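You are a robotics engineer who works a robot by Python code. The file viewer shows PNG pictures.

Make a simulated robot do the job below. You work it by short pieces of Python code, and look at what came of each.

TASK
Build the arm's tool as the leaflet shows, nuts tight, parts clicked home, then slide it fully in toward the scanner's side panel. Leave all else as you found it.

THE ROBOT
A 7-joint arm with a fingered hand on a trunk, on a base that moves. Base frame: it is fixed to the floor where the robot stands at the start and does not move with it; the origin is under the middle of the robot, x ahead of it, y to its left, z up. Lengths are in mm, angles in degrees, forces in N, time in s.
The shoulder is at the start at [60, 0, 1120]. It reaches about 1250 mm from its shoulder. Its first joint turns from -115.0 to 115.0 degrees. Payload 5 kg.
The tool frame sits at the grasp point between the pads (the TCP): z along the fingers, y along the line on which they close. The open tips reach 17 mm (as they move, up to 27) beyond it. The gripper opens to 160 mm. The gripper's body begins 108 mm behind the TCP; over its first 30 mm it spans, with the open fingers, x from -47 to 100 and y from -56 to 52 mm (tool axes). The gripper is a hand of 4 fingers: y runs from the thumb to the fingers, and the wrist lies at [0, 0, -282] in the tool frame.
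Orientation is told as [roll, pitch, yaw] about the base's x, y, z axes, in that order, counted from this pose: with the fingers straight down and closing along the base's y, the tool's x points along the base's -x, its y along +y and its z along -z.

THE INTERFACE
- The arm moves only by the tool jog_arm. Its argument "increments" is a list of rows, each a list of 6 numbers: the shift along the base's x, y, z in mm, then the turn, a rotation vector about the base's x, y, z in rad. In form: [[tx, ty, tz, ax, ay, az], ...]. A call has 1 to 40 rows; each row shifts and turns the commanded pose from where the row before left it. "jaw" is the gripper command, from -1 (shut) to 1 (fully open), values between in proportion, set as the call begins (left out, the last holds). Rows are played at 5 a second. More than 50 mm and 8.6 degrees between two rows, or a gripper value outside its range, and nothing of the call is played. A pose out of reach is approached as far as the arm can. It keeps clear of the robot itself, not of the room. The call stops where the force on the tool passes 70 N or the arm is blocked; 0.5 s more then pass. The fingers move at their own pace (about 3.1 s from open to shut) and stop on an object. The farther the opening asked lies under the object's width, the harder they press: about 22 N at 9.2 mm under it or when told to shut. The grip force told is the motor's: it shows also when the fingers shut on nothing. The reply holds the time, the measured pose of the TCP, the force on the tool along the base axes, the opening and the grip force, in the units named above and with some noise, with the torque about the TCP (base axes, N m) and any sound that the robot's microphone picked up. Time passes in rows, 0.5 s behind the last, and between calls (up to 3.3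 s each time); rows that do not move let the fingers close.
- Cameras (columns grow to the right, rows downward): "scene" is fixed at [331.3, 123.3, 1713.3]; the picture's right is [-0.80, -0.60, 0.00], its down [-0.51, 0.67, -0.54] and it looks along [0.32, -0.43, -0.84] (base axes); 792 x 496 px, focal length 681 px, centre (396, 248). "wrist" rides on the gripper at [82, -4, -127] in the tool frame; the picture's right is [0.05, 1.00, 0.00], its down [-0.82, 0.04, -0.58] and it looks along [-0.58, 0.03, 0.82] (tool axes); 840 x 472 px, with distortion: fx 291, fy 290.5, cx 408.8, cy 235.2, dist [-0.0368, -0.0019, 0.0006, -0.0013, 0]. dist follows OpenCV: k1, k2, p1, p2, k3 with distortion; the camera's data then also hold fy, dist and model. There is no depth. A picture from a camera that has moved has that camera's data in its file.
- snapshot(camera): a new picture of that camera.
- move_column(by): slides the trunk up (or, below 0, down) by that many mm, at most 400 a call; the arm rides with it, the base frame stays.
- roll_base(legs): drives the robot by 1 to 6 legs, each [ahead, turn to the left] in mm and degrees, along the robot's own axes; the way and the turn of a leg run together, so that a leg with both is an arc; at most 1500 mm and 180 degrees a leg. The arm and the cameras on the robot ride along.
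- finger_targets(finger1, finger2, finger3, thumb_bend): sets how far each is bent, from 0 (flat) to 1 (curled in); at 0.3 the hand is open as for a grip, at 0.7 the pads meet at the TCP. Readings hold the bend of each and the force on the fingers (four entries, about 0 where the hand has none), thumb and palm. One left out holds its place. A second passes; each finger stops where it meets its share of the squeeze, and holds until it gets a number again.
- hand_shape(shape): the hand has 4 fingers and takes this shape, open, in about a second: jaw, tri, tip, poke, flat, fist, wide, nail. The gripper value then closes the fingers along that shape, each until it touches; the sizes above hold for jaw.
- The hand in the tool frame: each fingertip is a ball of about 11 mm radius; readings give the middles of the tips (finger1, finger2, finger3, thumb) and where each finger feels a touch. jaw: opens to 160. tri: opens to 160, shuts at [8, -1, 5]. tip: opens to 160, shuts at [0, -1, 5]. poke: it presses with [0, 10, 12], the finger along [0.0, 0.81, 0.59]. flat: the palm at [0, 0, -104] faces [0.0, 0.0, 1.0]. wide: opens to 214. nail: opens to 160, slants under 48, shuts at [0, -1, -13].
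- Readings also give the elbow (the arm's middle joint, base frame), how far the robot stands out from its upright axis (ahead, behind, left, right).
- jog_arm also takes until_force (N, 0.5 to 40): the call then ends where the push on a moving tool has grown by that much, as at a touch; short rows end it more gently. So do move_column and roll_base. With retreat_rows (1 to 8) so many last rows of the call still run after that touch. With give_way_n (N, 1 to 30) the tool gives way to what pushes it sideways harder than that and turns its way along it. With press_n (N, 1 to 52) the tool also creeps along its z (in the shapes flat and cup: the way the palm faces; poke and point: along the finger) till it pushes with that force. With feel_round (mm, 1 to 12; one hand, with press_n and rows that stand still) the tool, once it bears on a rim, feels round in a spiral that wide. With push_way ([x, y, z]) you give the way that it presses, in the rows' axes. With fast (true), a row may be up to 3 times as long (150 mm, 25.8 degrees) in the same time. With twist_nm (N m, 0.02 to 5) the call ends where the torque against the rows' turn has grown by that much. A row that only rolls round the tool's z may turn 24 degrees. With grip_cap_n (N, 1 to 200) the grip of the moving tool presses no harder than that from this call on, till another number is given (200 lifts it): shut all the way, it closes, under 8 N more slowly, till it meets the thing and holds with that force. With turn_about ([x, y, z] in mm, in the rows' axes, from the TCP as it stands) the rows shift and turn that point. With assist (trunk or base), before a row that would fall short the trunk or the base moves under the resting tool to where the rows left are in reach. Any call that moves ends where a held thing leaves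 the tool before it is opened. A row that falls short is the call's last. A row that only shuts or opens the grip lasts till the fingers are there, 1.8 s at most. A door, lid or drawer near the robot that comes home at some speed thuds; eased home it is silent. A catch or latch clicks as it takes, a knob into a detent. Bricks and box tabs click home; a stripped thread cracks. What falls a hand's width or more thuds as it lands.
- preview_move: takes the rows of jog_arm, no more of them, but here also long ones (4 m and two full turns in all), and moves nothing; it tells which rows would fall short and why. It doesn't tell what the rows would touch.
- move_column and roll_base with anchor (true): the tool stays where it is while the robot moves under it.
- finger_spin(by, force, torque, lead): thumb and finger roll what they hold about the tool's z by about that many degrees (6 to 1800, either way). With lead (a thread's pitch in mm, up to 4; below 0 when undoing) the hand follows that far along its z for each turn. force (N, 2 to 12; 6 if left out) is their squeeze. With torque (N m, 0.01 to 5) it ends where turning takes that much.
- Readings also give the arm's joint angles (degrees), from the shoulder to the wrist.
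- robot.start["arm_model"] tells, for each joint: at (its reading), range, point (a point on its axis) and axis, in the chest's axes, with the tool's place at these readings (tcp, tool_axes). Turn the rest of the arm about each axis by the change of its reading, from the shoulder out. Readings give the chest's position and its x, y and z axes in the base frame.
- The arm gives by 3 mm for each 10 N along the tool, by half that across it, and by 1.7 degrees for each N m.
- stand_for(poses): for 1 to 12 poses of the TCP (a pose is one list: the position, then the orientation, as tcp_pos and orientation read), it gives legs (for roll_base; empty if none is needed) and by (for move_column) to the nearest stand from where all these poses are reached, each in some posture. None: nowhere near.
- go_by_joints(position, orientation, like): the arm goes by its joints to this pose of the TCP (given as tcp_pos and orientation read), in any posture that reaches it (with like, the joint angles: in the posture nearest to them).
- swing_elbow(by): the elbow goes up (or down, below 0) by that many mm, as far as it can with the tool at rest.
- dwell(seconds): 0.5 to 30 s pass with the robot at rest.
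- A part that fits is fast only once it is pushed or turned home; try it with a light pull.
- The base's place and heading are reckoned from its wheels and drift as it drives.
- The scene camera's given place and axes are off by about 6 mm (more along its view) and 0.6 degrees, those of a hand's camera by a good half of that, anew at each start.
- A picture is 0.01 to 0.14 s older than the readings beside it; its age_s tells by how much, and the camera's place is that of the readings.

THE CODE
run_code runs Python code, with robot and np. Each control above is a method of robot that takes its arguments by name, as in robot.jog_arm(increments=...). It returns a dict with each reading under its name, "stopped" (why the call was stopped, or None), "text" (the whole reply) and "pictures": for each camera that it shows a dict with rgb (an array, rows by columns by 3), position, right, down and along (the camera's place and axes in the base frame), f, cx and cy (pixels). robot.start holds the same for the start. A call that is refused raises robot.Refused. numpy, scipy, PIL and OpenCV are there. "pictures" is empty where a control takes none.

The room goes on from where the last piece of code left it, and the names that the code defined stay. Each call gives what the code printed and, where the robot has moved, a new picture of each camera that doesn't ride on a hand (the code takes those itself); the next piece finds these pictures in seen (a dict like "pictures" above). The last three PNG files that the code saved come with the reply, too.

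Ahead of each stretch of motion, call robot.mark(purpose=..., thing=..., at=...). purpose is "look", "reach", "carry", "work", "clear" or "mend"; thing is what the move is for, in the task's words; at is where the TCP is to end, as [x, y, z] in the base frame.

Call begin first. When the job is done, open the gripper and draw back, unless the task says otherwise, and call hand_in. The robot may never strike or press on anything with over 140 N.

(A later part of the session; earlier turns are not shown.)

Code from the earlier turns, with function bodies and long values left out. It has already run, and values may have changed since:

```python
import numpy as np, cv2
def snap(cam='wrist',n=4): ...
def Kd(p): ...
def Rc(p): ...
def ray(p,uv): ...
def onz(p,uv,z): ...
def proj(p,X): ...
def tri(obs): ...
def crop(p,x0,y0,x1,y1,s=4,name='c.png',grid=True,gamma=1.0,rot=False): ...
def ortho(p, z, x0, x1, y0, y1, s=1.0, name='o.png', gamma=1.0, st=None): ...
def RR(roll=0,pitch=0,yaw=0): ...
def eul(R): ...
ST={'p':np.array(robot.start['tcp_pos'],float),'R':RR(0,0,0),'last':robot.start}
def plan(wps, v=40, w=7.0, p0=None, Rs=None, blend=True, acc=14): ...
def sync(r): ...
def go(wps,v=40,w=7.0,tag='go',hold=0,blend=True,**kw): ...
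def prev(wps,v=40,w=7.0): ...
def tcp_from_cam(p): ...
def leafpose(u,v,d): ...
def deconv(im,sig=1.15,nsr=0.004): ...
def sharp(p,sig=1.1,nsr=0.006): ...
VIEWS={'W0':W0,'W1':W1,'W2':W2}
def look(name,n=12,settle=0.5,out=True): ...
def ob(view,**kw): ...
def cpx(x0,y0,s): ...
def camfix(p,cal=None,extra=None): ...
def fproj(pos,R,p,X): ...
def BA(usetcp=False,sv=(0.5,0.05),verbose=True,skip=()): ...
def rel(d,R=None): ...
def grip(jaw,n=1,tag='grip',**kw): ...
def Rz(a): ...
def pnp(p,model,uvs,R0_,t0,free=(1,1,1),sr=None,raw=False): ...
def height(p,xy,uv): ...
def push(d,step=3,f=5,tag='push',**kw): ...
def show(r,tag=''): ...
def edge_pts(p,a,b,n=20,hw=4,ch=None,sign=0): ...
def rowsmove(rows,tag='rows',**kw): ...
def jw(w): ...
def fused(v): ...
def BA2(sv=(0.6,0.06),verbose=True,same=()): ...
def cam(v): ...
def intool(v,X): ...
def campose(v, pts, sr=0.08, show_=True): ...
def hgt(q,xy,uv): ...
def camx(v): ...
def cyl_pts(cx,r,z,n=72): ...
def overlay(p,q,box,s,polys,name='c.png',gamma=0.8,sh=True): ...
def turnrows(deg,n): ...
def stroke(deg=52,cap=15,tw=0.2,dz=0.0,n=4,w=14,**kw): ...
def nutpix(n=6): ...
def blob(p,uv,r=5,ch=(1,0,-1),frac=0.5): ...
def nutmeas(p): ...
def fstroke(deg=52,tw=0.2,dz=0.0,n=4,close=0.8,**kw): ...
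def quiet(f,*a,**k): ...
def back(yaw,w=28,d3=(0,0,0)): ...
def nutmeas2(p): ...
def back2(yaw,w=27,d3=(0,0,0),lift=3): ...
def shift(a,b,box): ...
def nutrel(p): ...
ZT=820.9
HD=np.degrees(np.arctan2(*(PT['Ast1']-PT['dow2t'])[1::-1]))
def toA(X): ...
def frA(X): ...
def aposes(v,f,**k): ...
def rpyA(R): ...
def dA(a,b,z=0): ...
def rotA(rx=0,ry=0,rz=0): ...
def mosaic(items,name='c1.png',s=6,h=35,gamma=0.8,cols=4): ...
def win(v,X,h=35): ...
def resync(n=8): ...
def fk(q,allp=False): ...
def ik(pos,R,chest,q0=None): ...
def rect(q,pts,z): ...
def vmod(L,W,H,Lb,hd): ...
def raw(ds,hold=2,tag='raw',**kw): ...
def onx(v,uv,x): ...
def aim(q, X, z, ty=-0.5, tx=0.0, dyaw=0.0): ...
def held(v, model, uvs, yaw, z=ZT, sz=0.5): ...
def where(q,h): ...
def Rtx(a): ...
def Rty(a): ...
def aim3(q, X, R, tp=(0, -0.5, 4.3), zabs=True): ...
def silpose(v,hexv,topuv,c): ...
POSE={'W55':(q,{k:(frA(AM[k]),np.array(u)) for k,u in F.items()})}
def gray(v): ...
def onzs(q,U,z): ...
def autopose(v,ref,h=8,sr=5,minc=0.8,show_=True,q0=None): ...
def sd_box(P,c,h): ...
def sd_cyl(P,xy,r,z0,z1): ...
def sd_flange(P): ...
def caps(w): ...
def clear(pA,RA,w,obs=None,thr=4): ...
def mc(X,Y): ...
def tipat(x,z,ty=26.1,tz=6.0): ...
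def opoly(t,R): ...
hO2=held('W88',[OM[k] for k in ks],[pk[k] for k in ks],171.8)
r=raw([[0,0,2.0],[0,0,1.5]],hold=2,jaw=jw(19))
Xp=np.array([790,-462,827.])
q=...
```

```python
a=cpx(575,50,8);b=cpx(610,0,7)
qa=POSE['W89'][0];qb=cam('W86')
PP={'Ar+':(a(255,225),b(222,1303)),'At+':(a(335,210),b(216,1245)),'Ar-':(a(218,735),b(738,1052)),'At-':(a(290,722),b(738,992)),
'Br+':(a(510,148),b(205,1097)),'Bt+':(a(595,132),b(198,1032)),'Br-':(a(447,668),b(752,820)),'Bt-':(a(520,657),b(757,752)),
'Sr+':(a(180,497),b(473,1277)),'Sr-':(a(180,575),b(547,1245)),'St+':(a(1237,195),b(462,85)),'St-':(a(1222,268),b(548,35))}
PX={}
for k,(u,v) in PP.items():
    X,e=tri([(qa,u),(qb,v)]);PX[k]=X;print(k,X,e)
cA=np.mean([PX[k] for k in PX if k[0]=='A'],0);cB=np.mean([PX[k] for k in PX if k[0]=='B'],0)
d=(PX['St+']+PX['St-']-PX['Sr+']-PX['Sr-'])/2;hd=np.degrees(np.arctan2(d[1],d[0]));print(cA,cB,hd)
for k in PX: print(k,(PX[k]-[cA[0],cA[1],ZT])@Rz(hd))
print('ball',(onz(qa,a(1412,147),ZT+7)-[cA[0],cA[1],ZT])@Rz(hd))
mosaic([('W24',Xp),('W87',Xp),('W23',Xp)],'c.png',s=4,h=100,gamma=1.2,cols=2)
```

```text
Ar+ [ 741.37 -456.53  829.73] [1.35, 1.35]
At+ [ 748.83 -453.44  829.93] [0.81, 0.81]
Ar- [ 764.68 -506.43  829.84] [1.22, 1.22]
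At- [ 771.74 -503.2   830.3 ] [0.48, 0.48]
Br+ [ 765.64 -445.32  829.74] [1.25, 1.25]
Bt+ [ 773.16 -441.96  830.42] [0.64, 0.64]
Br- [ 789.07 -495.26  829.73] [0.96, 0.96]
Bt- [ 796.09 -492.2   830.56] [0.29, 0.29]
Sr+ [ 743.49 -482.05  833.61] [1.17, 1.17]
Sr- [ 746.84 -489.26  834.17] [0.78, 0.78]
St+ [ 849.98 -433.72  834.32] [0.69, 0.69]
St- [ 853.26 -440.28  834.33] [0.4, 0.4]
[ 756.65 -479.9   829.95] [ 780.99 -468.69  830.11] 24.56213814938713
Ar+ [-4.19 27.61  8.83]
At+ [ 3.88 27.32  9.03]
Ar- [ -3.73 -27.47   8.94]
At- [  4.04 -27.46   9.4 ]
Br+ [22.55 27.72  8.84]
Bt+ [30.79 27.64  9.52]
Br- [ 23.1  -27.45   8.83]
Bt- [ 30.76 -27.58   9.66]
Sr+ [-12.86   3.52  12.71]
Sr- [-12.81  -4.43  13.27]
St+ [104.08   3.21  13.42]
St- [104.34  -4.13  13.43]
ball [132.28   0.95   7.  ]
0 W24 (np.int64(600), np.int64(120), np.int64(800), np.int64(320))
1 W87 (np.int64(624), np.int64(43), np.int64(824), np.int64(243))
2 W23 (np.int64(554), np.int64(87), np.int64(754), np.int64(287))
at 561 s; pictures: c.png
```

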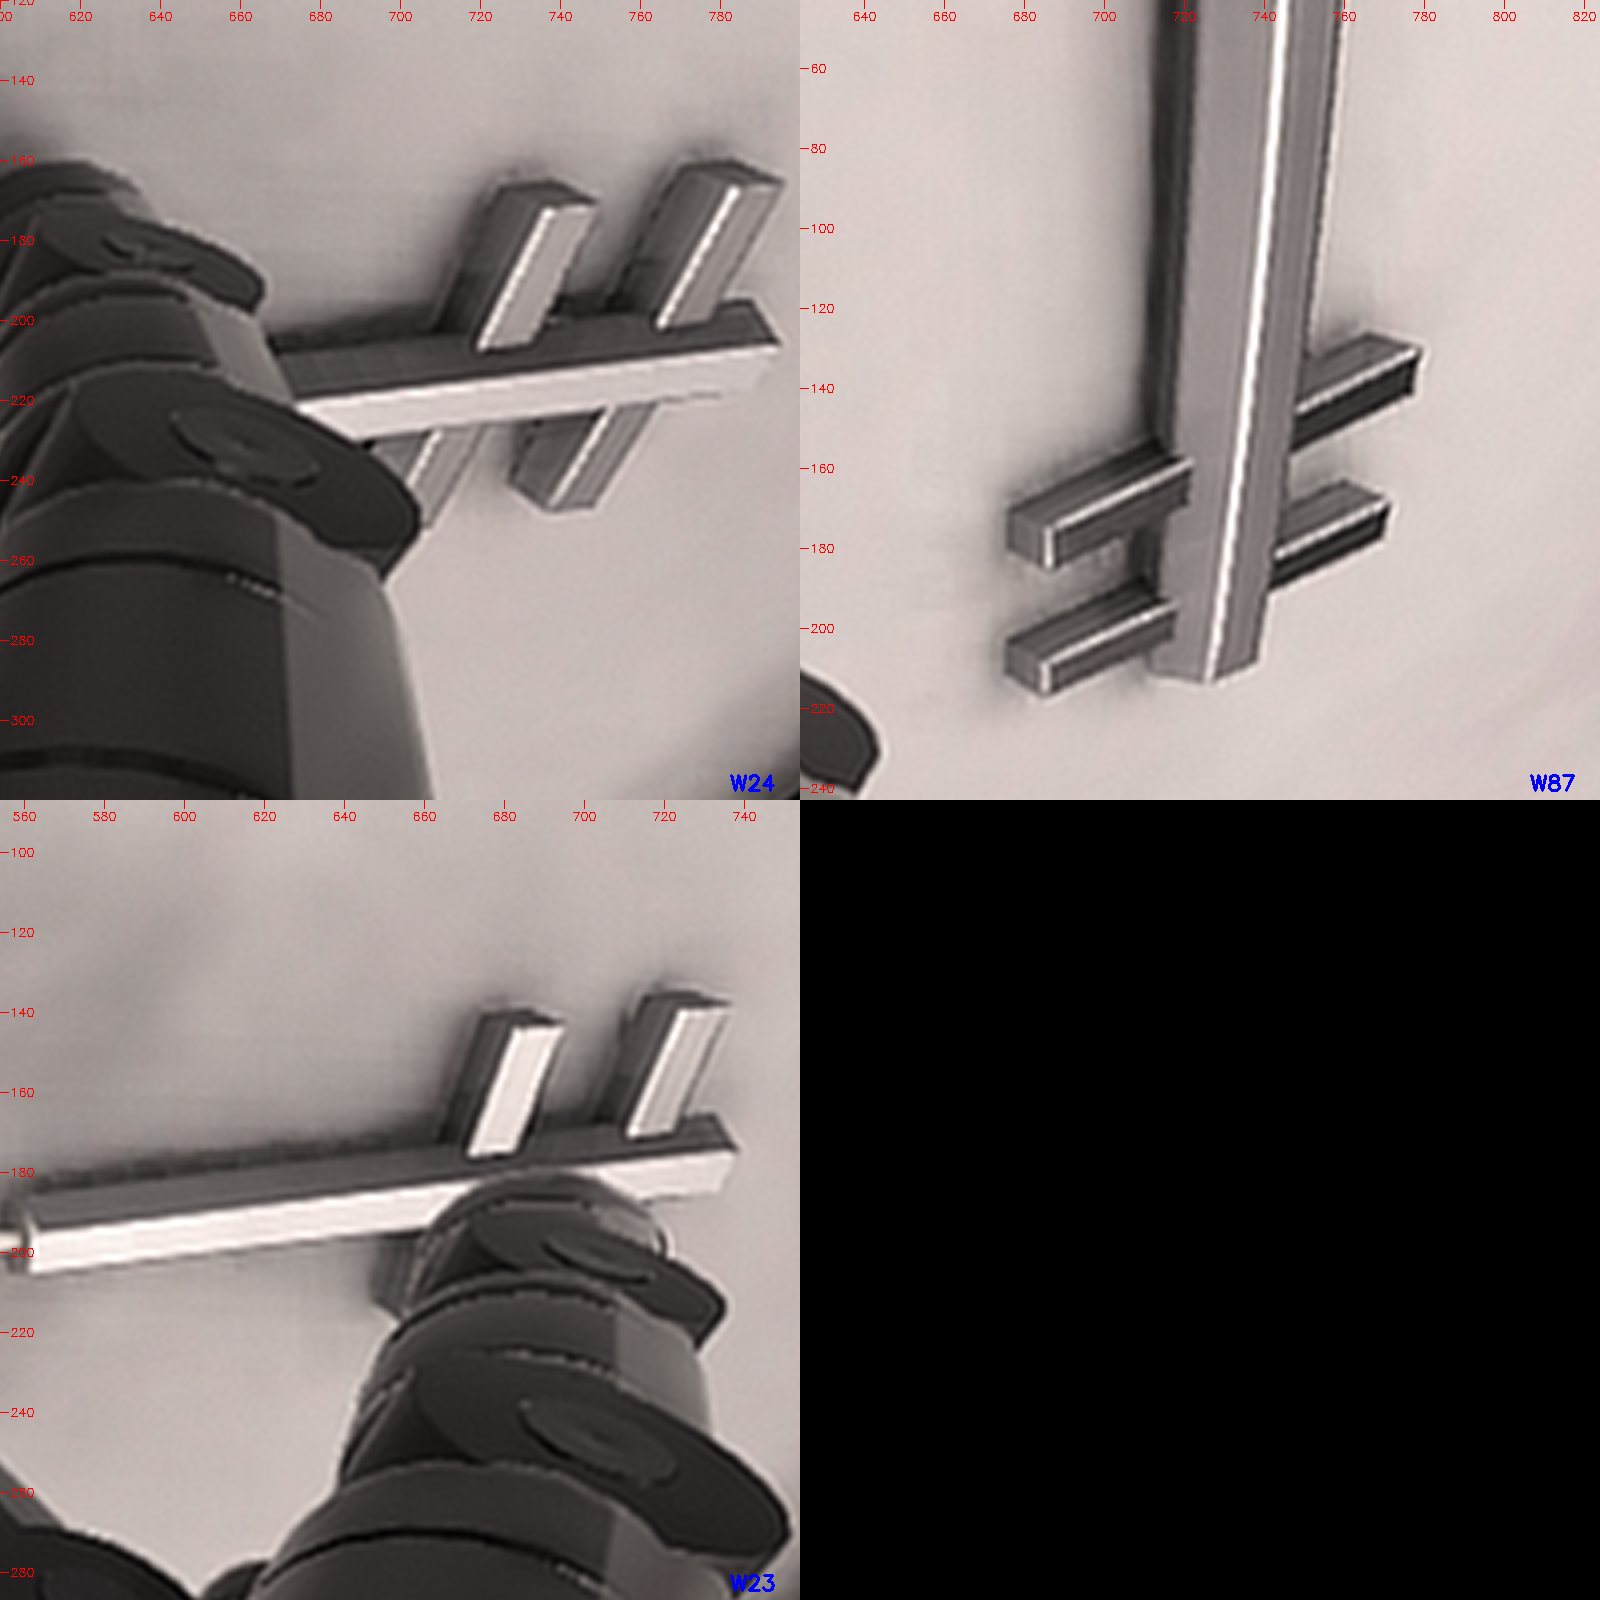

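```python
print('bar bottom',hgt(qb,PX['Bt+'],b(141,1015)),hgt(qb,PX['Br+'],b(150,1070)))
PO=np.array([cA[0],cA[1],ZT]);PH=24.6
pin=PO+Rz(PH)@[55,0,0]
robot.mark(purpose='clear',thing='second orange finger',at=[float(x) for x in ST['p']+[8,0,36]])
r=go([rel([0,0,18]),rel([8,0,36])],v=14)
robot.mark(purpose='reach',thing='probe',at=[float(pin[0]),float(pin[1]),ZT+6])
r=robot.hand_shape(shape='nail');show(r);print(r['fingertips'])
R3=RR(0,0,PH)
r=go([(np.array([690,-505,950]),RR(2.5,0,-30)),(pin+[-8,-3,85],RR(0,0,20)),(pin+[0,0,50],R3)],v=30,w=7.5,jaw=jw(28),hold=2)
print(r['fingertips'],r['bend'])
look('W94')
```

```text
bar bottom (np.float64(823.7866321801046), np.float64(0.3271601747588469)) (np.float64(822.9928464606295), np.float64(0.8916158752617958))
go t 562.1 pos [584.5, -533.7, 956.6] ori [5.3, 0.2, -85.3] F [0.4, 0.1, -0.6] T [-0.05, 0.0, 0.04] w 19.5 g 0.1
   err [-2.04 -0.19  0.89] q [43.3, 40.3, -2.7, 85.7, 7.4, 51.0, -54.8]
 t 563.0 pos [584.8, -533.7, 956.5] ori [5.3, 0.2, -85.3] F [0.3, 0.4, -0.1] T [0.0, -0.01, -0.03] w 159.7 g 0.0
[[30.8, 120.8, -11.6], [-0.4, 88.4, 7.5], [-30.0, 122.0, -12.3], [-0.6, -87.9, 6.6]]
go t 567.0 pos [804.6, -457.6, 869.9] ori [0.1, 0.1, 24.4] F [-0.8, -0.7, -0.1] T [-0.02, -0.02, -0.01] w 28.0 g 0.1
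   >> mean force: [0.35, -0.47, -0.76]
   err [-2.06 -0.6  -1.  ] q [37.9, 64.3, 18.4, 51.8, -18.1, 66.4, -136.8]
[[29.7, 123.5, -15.1], [-0.1, 23.8, -11.6], [-30.7, 119.9, -10.3], [-0.1, -26.3, -14.2]] [0.02, 0.68, 0.05, 0.53]
W94 tcp [804.6, -457.6, 869.9] [0.1, 0.1, 24.3] camtcp [ 805.14 -458.53  868.87] [ 0.12  0.2  24.25] w 28.0 F [-0.1, -0.3, 0.0]
at 568 s; pictures: scene, w.png
```

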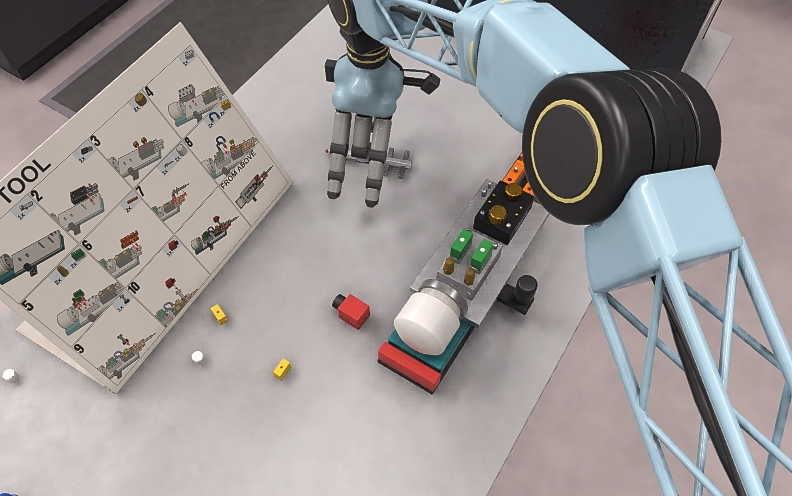

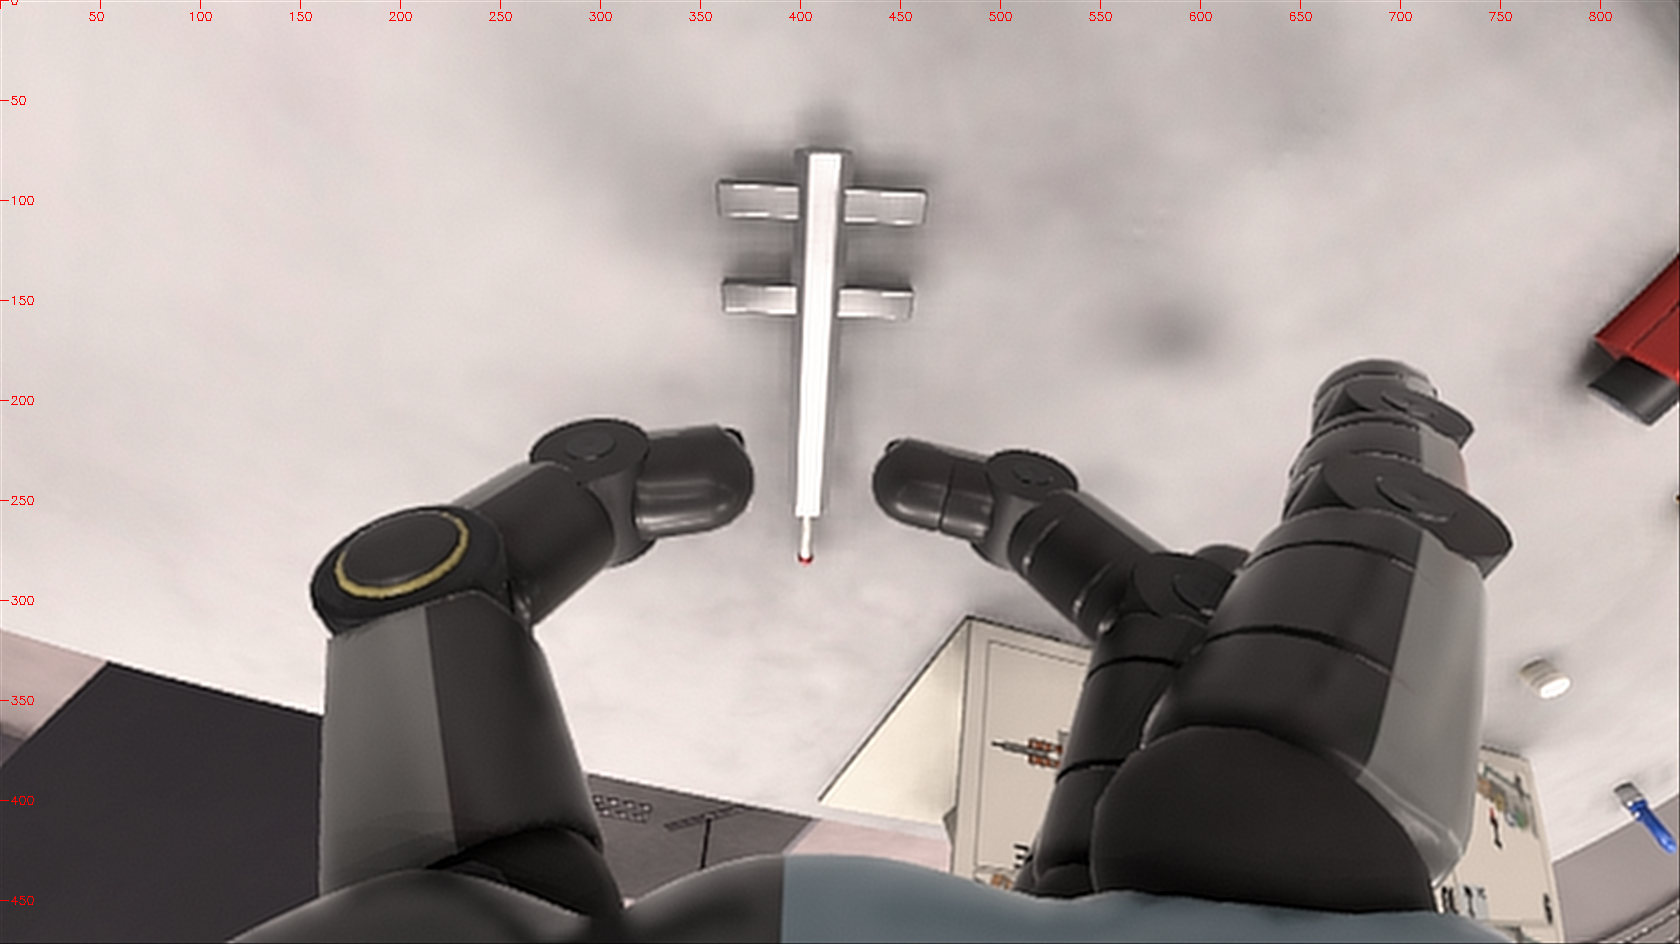

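```python
crop(sharp(VIEWS['W94']),335,60,485,290,7,'c.png',gamma=1.3)
```

```text
at 568 s; pictures: c.png
```

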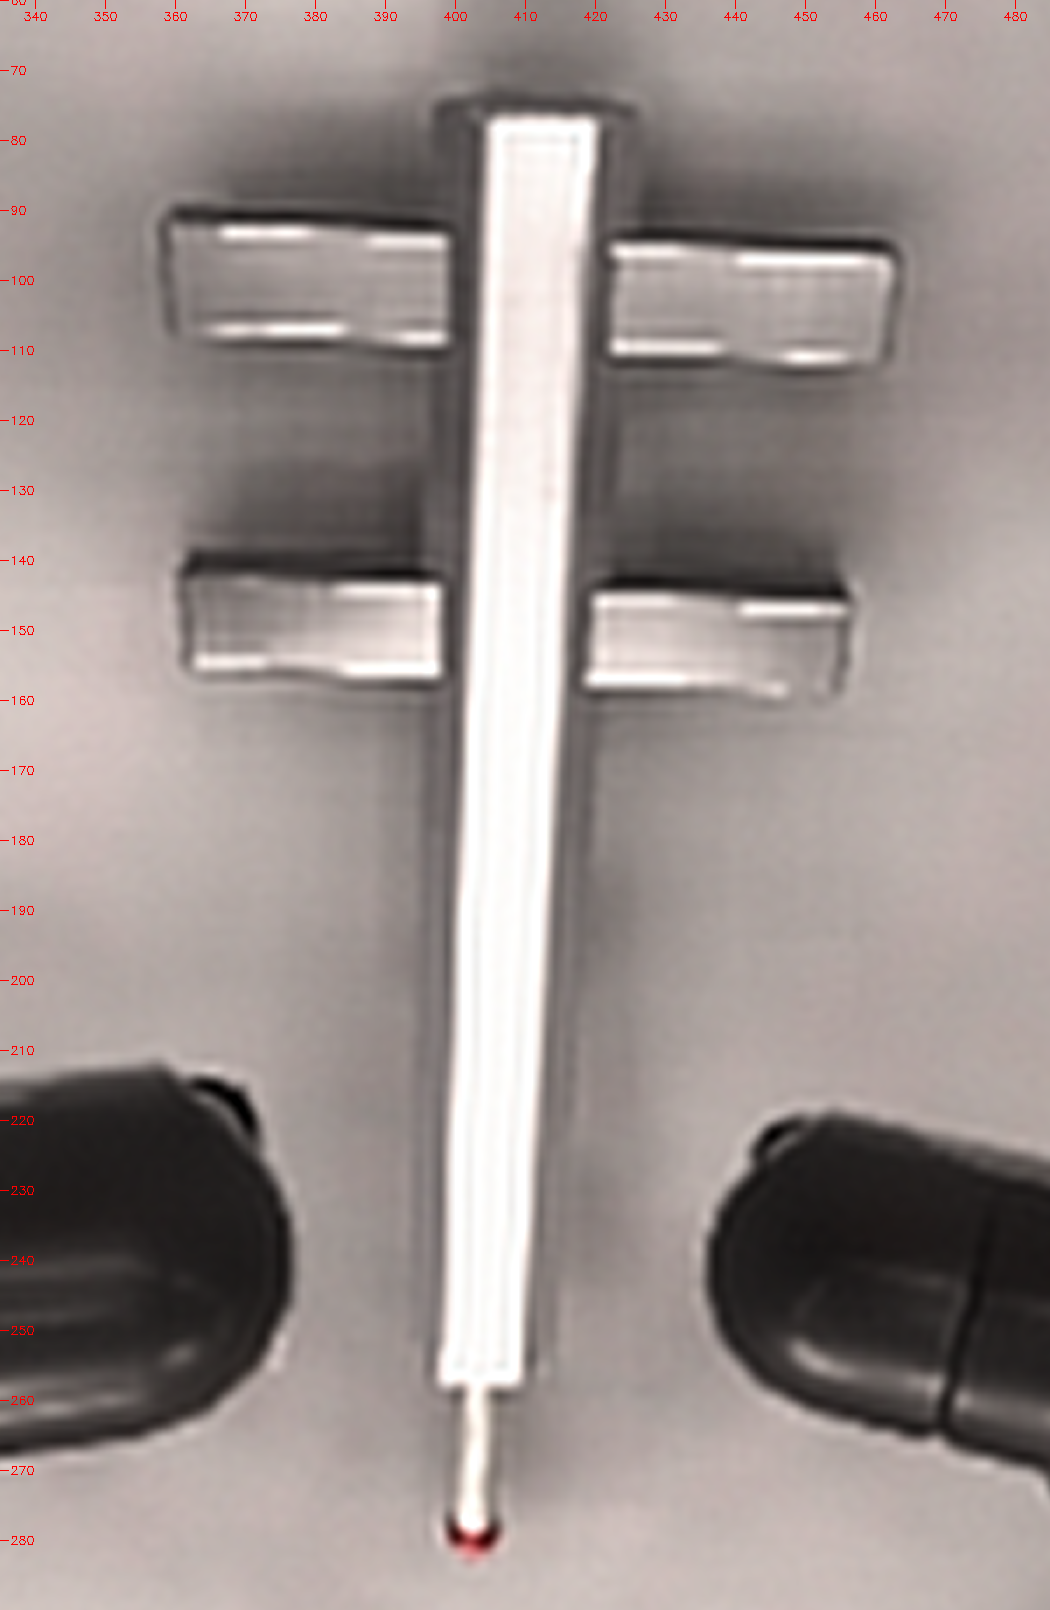

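```python
c=cpx(335,60,7)
pk={'Ar-':c(163,220),'Ar+':c(899,256),'At-':c(171,335),'At+':c(890,367),'Br-':c(181,575),'Br+':c(853,603),'Bt-':c(187,672),'Bt+':c(843,698),
'Sr-':c(487,116),'Sr+':c(598,119),'St-':c(439,1386),'St+':c(522,1387),'ball':c(472,1531)}
PM={'Ar-':(-4,-27.5,10),'Ar+':(-4,27.5,10),'At-':(4,-27.5,10),'At+':(4,27.5,10),'Br-':(23,-27.5,10),'Br+':(23,27.5,10),'Bt-':(31,-27.5,10),'Bt+':(31,27.5,10),
'Sr-':(-12.8,-4,13.6),'Sr+':(-12.8,4,13.6),'St-':(104.2,-4,13.6),'St+':(104.2,4,13.6),'ball':(132.3,0,6.8)}
ks=list(pk);q=cam('W94');print(q['T'],eul(q['TR']))
h=held('W94',[PM[k] for k in ks],[pk[k] for k in ks],24.6)
tw=q['position']+Rc(q)@h[0];Rw=Rc(q)@h[1]
for k in ks: print(k,(onz(q,pk[k],tw[2]+PM[k][2])-tw)@Rw,end=';')
```

```text
[ 804.84 -458.02  869.87] [ 0.11  0.16 24.27]
 held [ 756.42 -481.07  821.68   24.66] tool [53.48 -1.2  48.34] res [ 0.4 -0.   0.2  0.3  0.  -0.3 -0.6  0.2  0.2  0.4 -0.1  0.9 -0.   0.  -0.6  0.6 -0.3 -0.8 -0.  -0.4  0.7 -0.8 -0.1 -0.5  0.4  0.2]
Ar- [ -3.98 -27.73  10.  ];Ar+ [-4.12 27.35 10.  ];At- [  4.16 -27.52  10.  ];At+ [ 3.86 27.83 10.  ];Br- [ 22.78 -27.62  10.  ];Br+ [22.47 27.51 10.  ];Bt- [ 30.99 -27.5   10.  ];Bt+ [30.62 27.78 10.  ];Sr- [-12.45  -3.86  13.6 ];Sr+ [-12.64   4.02  13.6 ];St- [104.99  -4.46  13.6 ];St+ [104.71   4.13  13.6 ];ball [132.1   -0.29   6.8 ];
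at 568 s; pictures: none, as the robot has not moved
```

```python
R3=RR(1.5,0,24.9)
X=tw+Rw@[55,0,16.5]
pg=aim3(q,X,R3,(0,-1.25,-13));print(pg)
r=go([(pg+[0,0,12],R3),(pg,R3)],v=14)
r=robot.jog_arm(increments=[[0.]*6]*4,press_n=3);show(r);print(r['fingertips'],r['finger forces'])
look('W95',out=False,settle=0)
crop(sharp(VIEWS['W95']),320,80,500,330,6,'c.png',gamma=0.8)
```

```text
[ 807.55 -455.66  826.25]
go t 568.8 pos [805.8, -455.8, 825.1] ori [1.8, 0.0, 24.8] F [0.2, 0.4, 0.0] T [0.05, -0.01, -0.01] w 28.0 g 0.0
   err [-1.75 -0.14 -1.15] q [38.0, 68.2, 18.7, 49.7, -17.9, 65.9, -137.8]
 t 570.1 pos [806.2, -456.4, 819.4] ori [1.8, 0.0, 24.8] F [-0.2, 0.1, -0.1] T [0.02, 0.0, 0.03] w 28.0 g 0.0
   >> mean force: [0.21, -0.04, -0.02]
[[29.7, 123.5, -15.1], [-0.1, 23.8, -11.6], [-30.7, 119.9, -10.3], [-0.1, -26.3, -14.2]] [0.0, 0.0, 0.1, 0.0, 0.1, 0.0]
W95 tcp [806.2, -456.4, 819.4] [1.8, 0.0, 24.8] camtcp [ 804.91 -455.78  818.62] [ 1.77  0.17 24.77] w 28.0 F [-0.2, 0.1, -0.1]
at 570 s; pictures: scene, c.png
```

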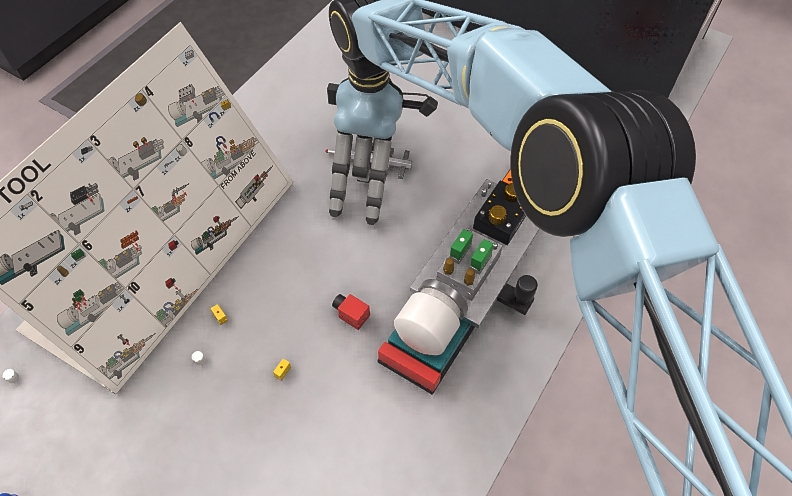

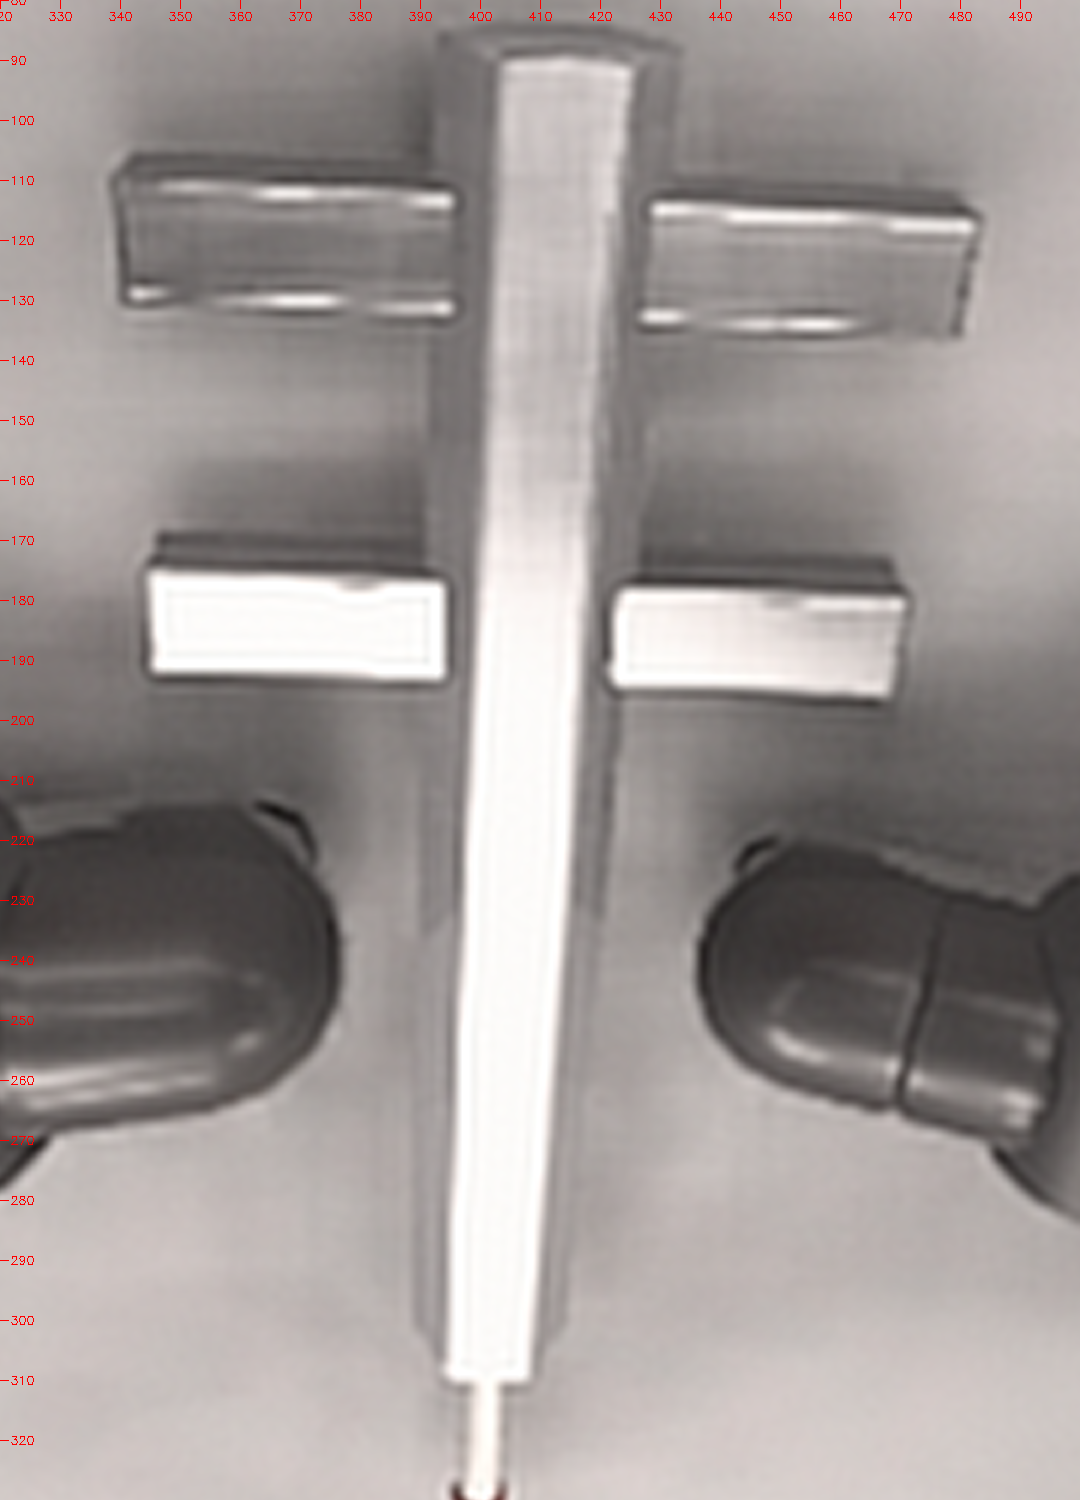

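```python
r=robot.jog_arm(increments=[[0.]*6]*3,press_n=3);show(r);print(r['fingertips'],r['finger forces'])
if r['mean force'][2]>1.2:
    r=robot.jog_arm(increments=[[0.]*6]*3,press_n=3,jaw=-1,grip_cap_n=6);show(r);print(r['fingertips'],r['finger forces'])
look('W96',out=False,settle=0)
crop(sharp(VIEWS['W96']),320,80,500,330,6,'c.png',gamma=0.8)
```

```text
t 570.8 pos [806.1, -456.8, 818.2] ori [1.7, 0.0, 24.8] F [0.7, -0.8, 3.6] T [-0.05, -0.01, -0.01] w 28.4 g 0.1
   >> mean force: [0.13, -0.13, 1.28] | touch: [-, -, -, [-0.3, -26.6, -1.8]]
[[29.7, 123.5, -15.1], [-0.1, 23.8, -11.6], [-30.7, 119.9, -10.3], [-0.1, -26.3, -14.2]] [0.0, 0.1, 0.0, 0.0, 3.0, 0.1]
 t 572.9 pos [805.7, -455.4, 819.7] ori [2.3, 0.1, 24.8] F [-2.3, 0.7, 2.9] T [0.27, 0.19, -0.01] w 8.4 g 5.1
   >> mean force: [-0.95, 0.61, 3.08] | touch: [[30.5, 110.4, 4.4], [-0.2, 5.5, -7.9], [-30.1, 113.8, 3.7], [-0.1, -9.7, -8.2]]
[[29.8, 111.7, -4.9], [0.3, 11.9, -12.2], [-30.1, 114.3, -5.9], [0.0, -19.9, -14.6]] [2.8, 3.5, 0.5, 0.1, 3.4, 0.1]
W96 tcp [805.7, -455.4, 819.7] [2.3, 0.1, 24.8] camtcp [ 805.19 -455.5   819.14] [ 2.35  0.08 24.71] w 8.4 F [-2.3, 0.7, 2.9]
at 573 s; pictures: scene, c.png
```

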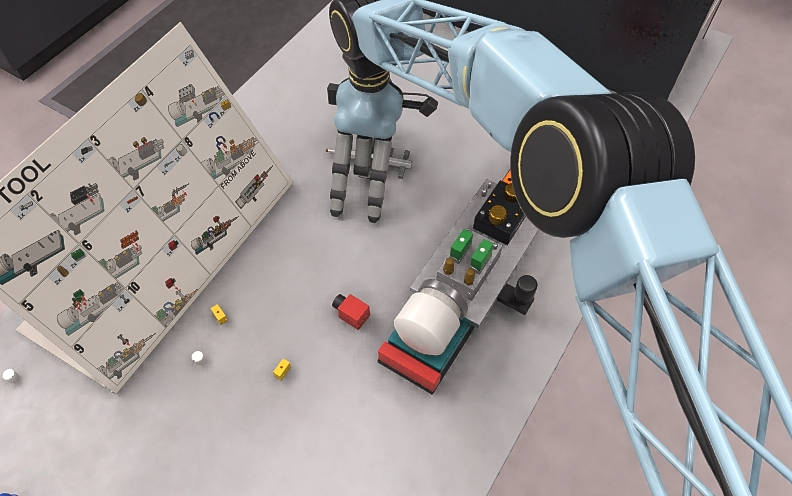

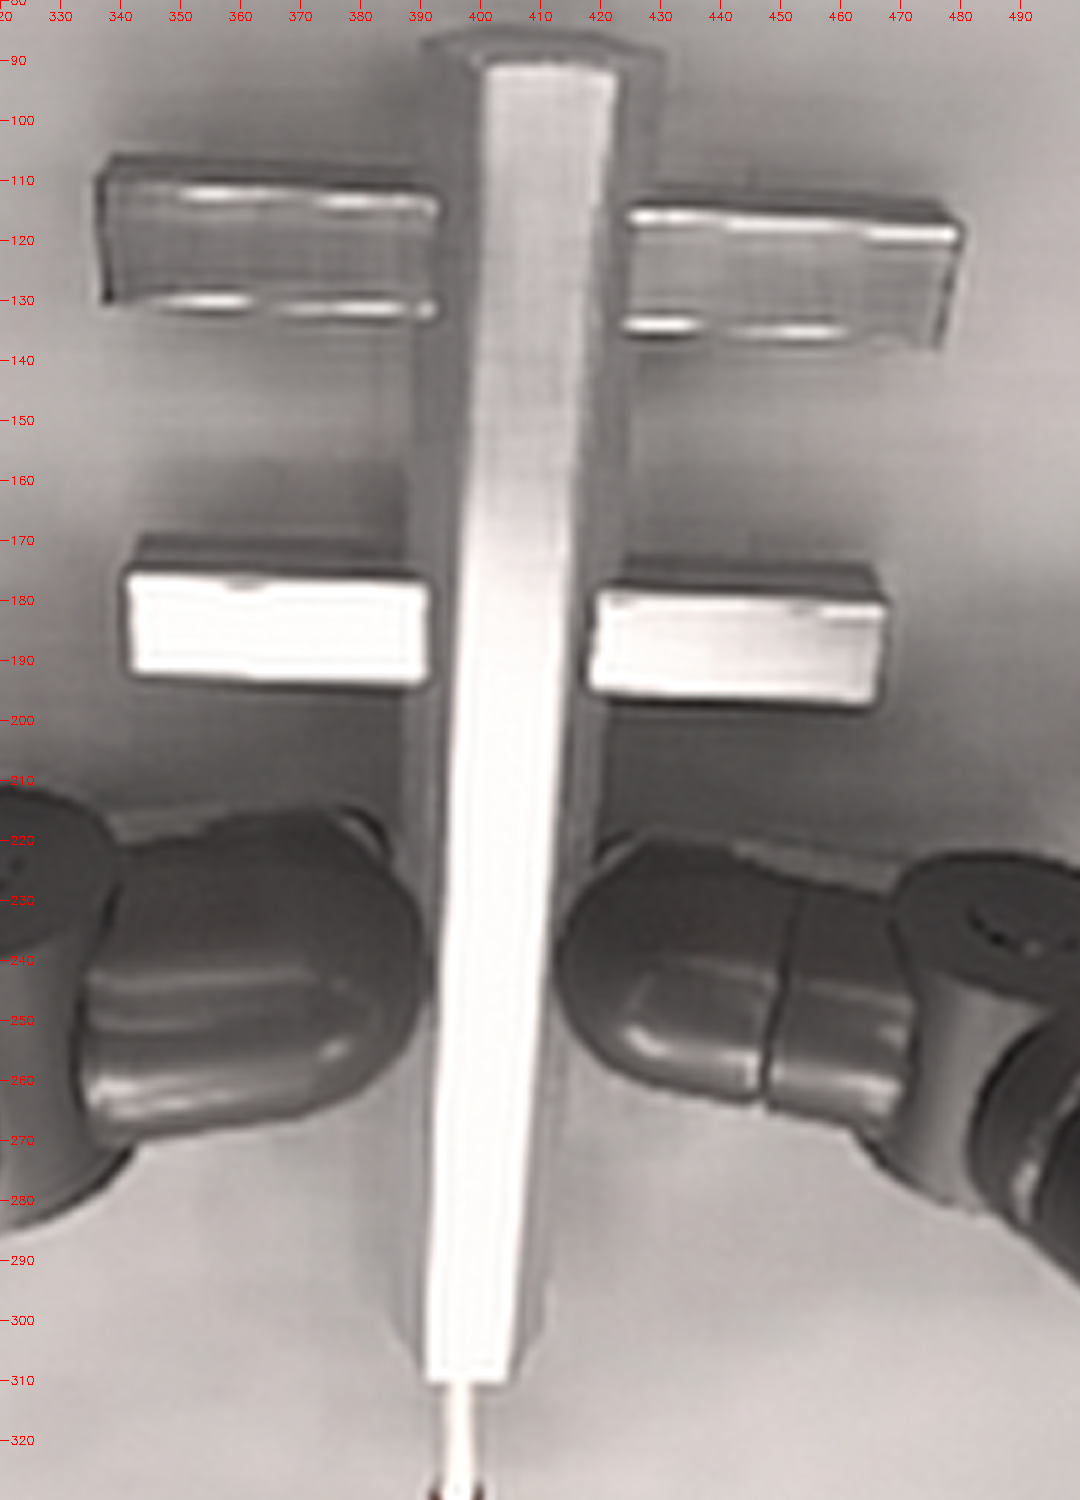

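```python
ST['p']=np.array([807.5,-455.7,819.2])
robot.mark(purpose='carry',thing='probe',at=[float(x) for x in frA([150.7,0,16])])
r=raw([[0,0,1.5]]*3+[[0,0,2.5]]*2+[[0,0,5]]*2,hold=2,grip_cap_n=14)
print(r['fingertips'],r['finger forces'])
look('W97',out=False,settle=0)
crop(sharp(VIEWS['W97']),320,80,500,340,6,'c.png',gamma=0.8)
```

```text
raw t 575.2 pos [805.8, -458.0, 837.9] ori [2.0, 0.0, 24.7] F [0.3, 1.0, -0.7] T [-0.01, -0.01, -0.01] w 2.3 g 14.3
   >> mean force: [-0.02, 0.08, -0.64] | touch: [-, [3.3, 3.0, -2.1], -, [3.5, -8.7, -3.3]]
[[30.0, 99.5, 2.8], [-0.9, 11.0, -11.2], [-29.9, 106.1, 0.1], [-0.3, -17.9, -13.7]] [0.0, 11.4, 0.0, 0.0, 11.5, 0.0]
W97 tcp [805.8, -458.0, 837.9] [2.0, 0.0, 24.7] camtcp [ 806.49 -456.93  836.93] [ 1.91  0.03 24.73] w 2.3 F [0.3, 1.0, -0.7]
at 575 s; pictures: scene, c.png
```

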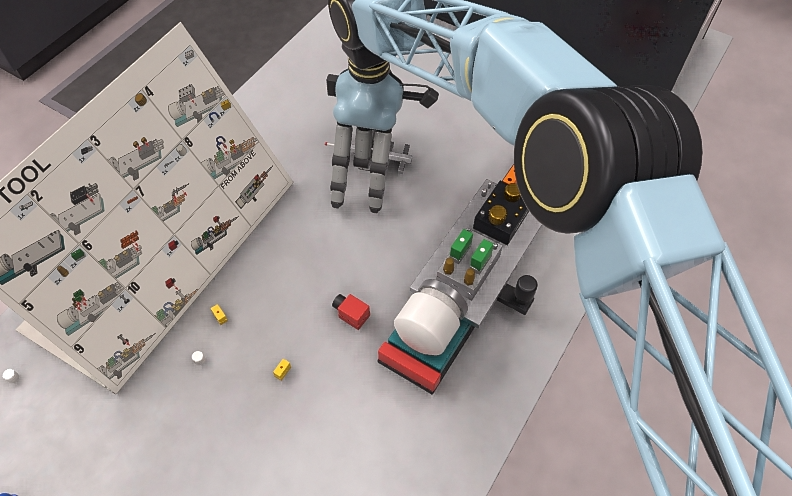

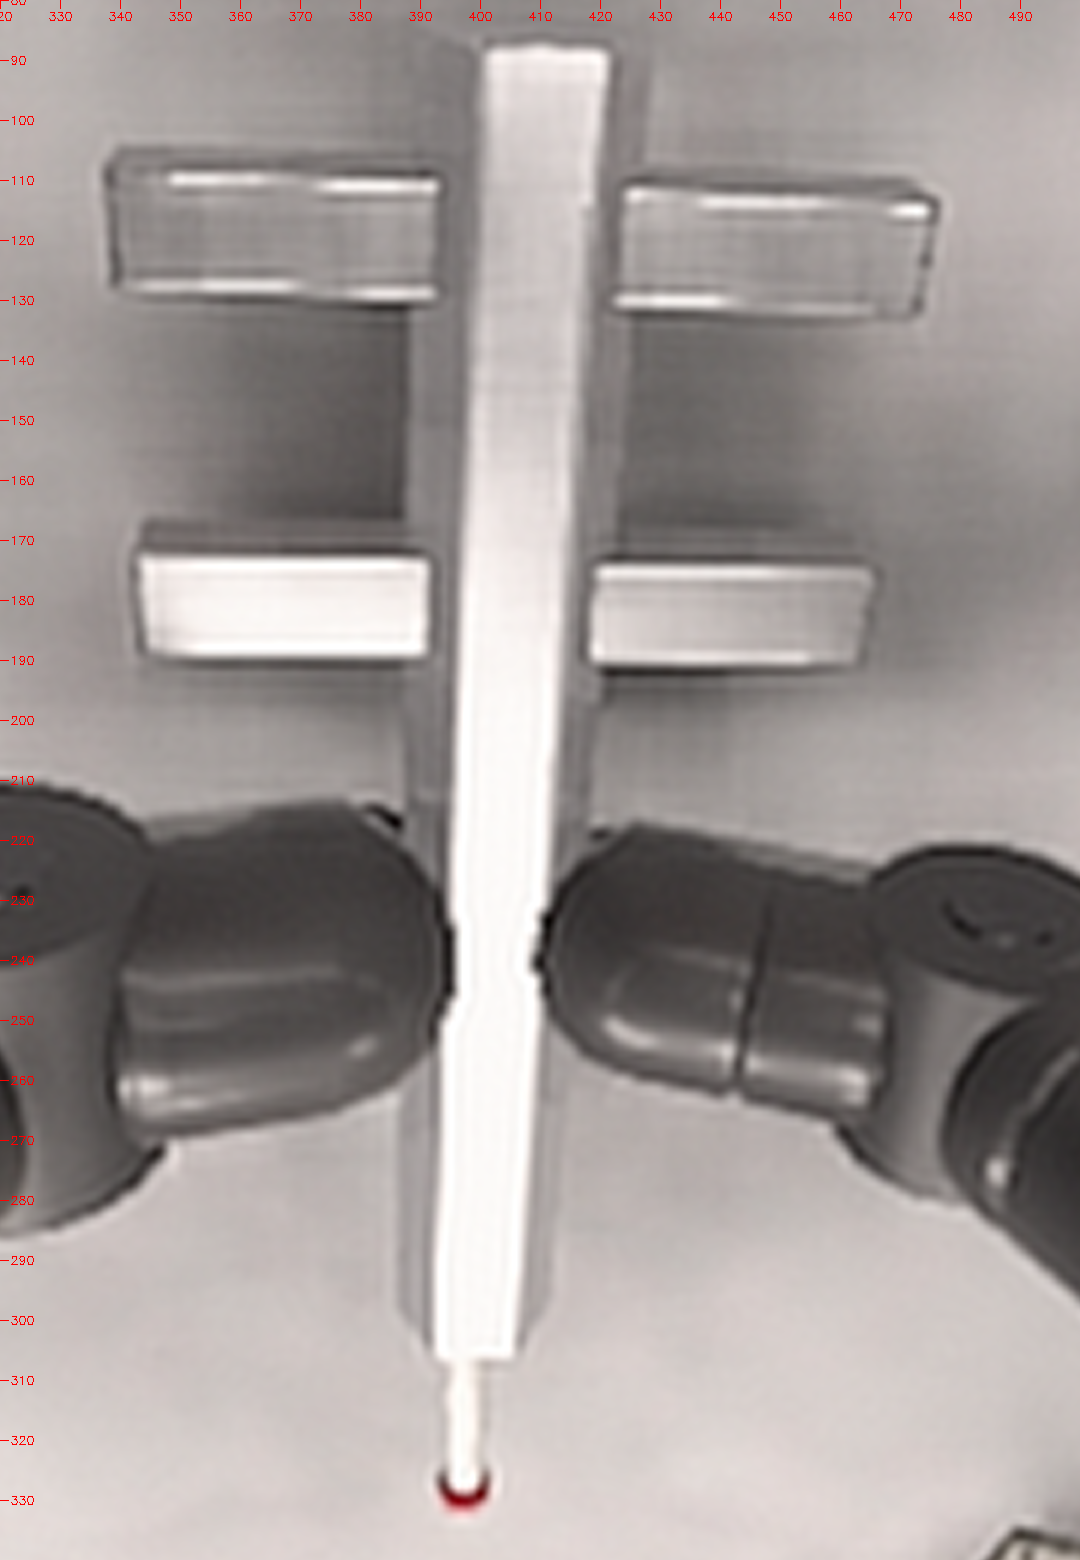

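```python
c=cpx(320,80,6)
pk={'Ar-':c(107,170),'Ar+':c(938,203),'At-':c(114,293),'At+':c(920,318),'Br-':c(136,554),'Br+':c(875,568),'Bt-':c(145,657),'Bt+':c(860,665),
'Sr-':c(484,45),'Sr+':c(611,50),'St-':c(435,1358),'St+':c(515,1358),'ball':c(463,1484)}
pk5={'Ar-':c(114,178),'Ar+':c(982,217),'At-':c(123,305),'At+':c(964,337),'Br-':c(147,568),'Br+':c(909,595),'Bt-':c(152,673),'Bt+':c(892,700),
'Sr-':c(498,58),'Sr+':c(635,64),'St-':c(446,1380),'St+':c(530,1381)}
PM.update({'Sr-':(-12.55,-4,13.6),'Sr+':(-12.55,4,13.6),'St-':(104.8,-4.2,13.6),'St+':(104.8,4.2,13.6)})
for v,p_ in (('W95',pk5),('W97',pk)):
    q=cam(v);ks=list(p_)
    t2,R2_=pnp(q,[PM[k] for k in ks],[p_[k] for k in ks],Rz(24.6),np.array([756,-481,q['T'][2]]),raw=True,sr=20)
    print(v,q['T'],eul(q['TR']),'tool',(t2-q['T'])@q['TR'],'res',np.round(proj(q,np.array([PM[k] for k in ks])@R2_.T+t2)-np.array([p_[k] for k in ks]),1).ravel())
hP=((t2-q['position'])@Rc(q),Rc(q).T@R2_)
```

```text
pnp t [ 755.98 -480.64  820.58] rpy [-0.49  0.12 24.75] sd [0.07 0.06 0.19 0.25 0.16 0.06] rms px 0.48
W95 [ 805.62 -456.12  819.4 ] [ 1.78  0.1  24.78] tool [55.34 -1.41 -1.13] res [ 0.2 -0.6  0.  -0.   0.3 -0.2 -0.9  0.6 -0.2  1.1  0.1  1.1  0.3  0.4 -0.2 -0.2  0.1 -0.8 -0.1 -0.5  0.  -0.2  0.4 -0.3]
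 pnp t [ 757.8  -483.24  833.57] rpy [-3.4  -1.4  24.52] sd [0.07 0.06 0.2  0.26 0.15 0.06] rms px 0.4
W97 [ 806.11 -457.52  837.88] [ 1.95  0.02 24.72] tool [54.63 -3.31  4.21] res [ 0.3 -0.8  0.  -0.6  0.6 -0.2 -0.4  0.1  0.1  0.8 -0.1  0.7 -0.1  0.3 -0.4  0.4 -0.3 -0.2  0.   0.  -0.2  0.3  0.6 -0.1  0.  -0.5]
at 575 s; pictures: none, as the robot has not moved
```

```python
def relpose(q,h):
    tw=q['position']+Rc(q)@h[0];Rw=Rc(q)@h[1]
    return (tw-q['T'])@q['TR'],q['TR'].T@Rw
def target(q,h,XA,RA=None):
    # commanded pose that brings the held part to XA (frame A), from view q
    RA=Rz(HD) if RA is None else RA
    t,Rr=relpose(q,h);Rt=RA@Rr.T
    p=ST['p']+(frA(XA)-Rt@t)-q['T']
    Rcmd=Rt@q['TR'].T@ST['R']
    return p,Rcmd
p,R4=target(q,hP,[95.7,0,47]);print(p,eul(R4))
p0=ST['p'].copy()
r=go([(p0+[-3,0,45],None),(np.array([745,-500,928]),RR(3,0.5,-2)),(p+[22,6,12],RR(4.8,1.3,-78)),(p,R4)],v=28,w=6,hold=1)
look('W98')
```

```text
[ 571.45 -600.41  923.94] [  4.91   1.37 -84.93]
go t 580.2 pos [570.2, -599.9, 922.5] ori [5.1, 1.4, -85.0] F [-0.6, -0.1, -1.0] T [-0.02, -0.04, 0.01] w 2.3 g 13.5
   >> touch: [-, [2.9, 3.4, -2.8], -, [3.2, -8.8, -3.6]]
   err [-1.25  0.51 -1.44] q [49.0, 46.8, -0.7, 77.9, 6.8, 53.6, -58.6]
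W98 tcp [570.3, -599.8, 922.5] [5.1, 1.4, -85.0] camtcp [ 570.62 -600.32  922.37] [  5.16   1.45 -85.  ] w 2.3 F [-0.1, -0.4, -1.2]
at 581 s; pictures: scene, w.png
```

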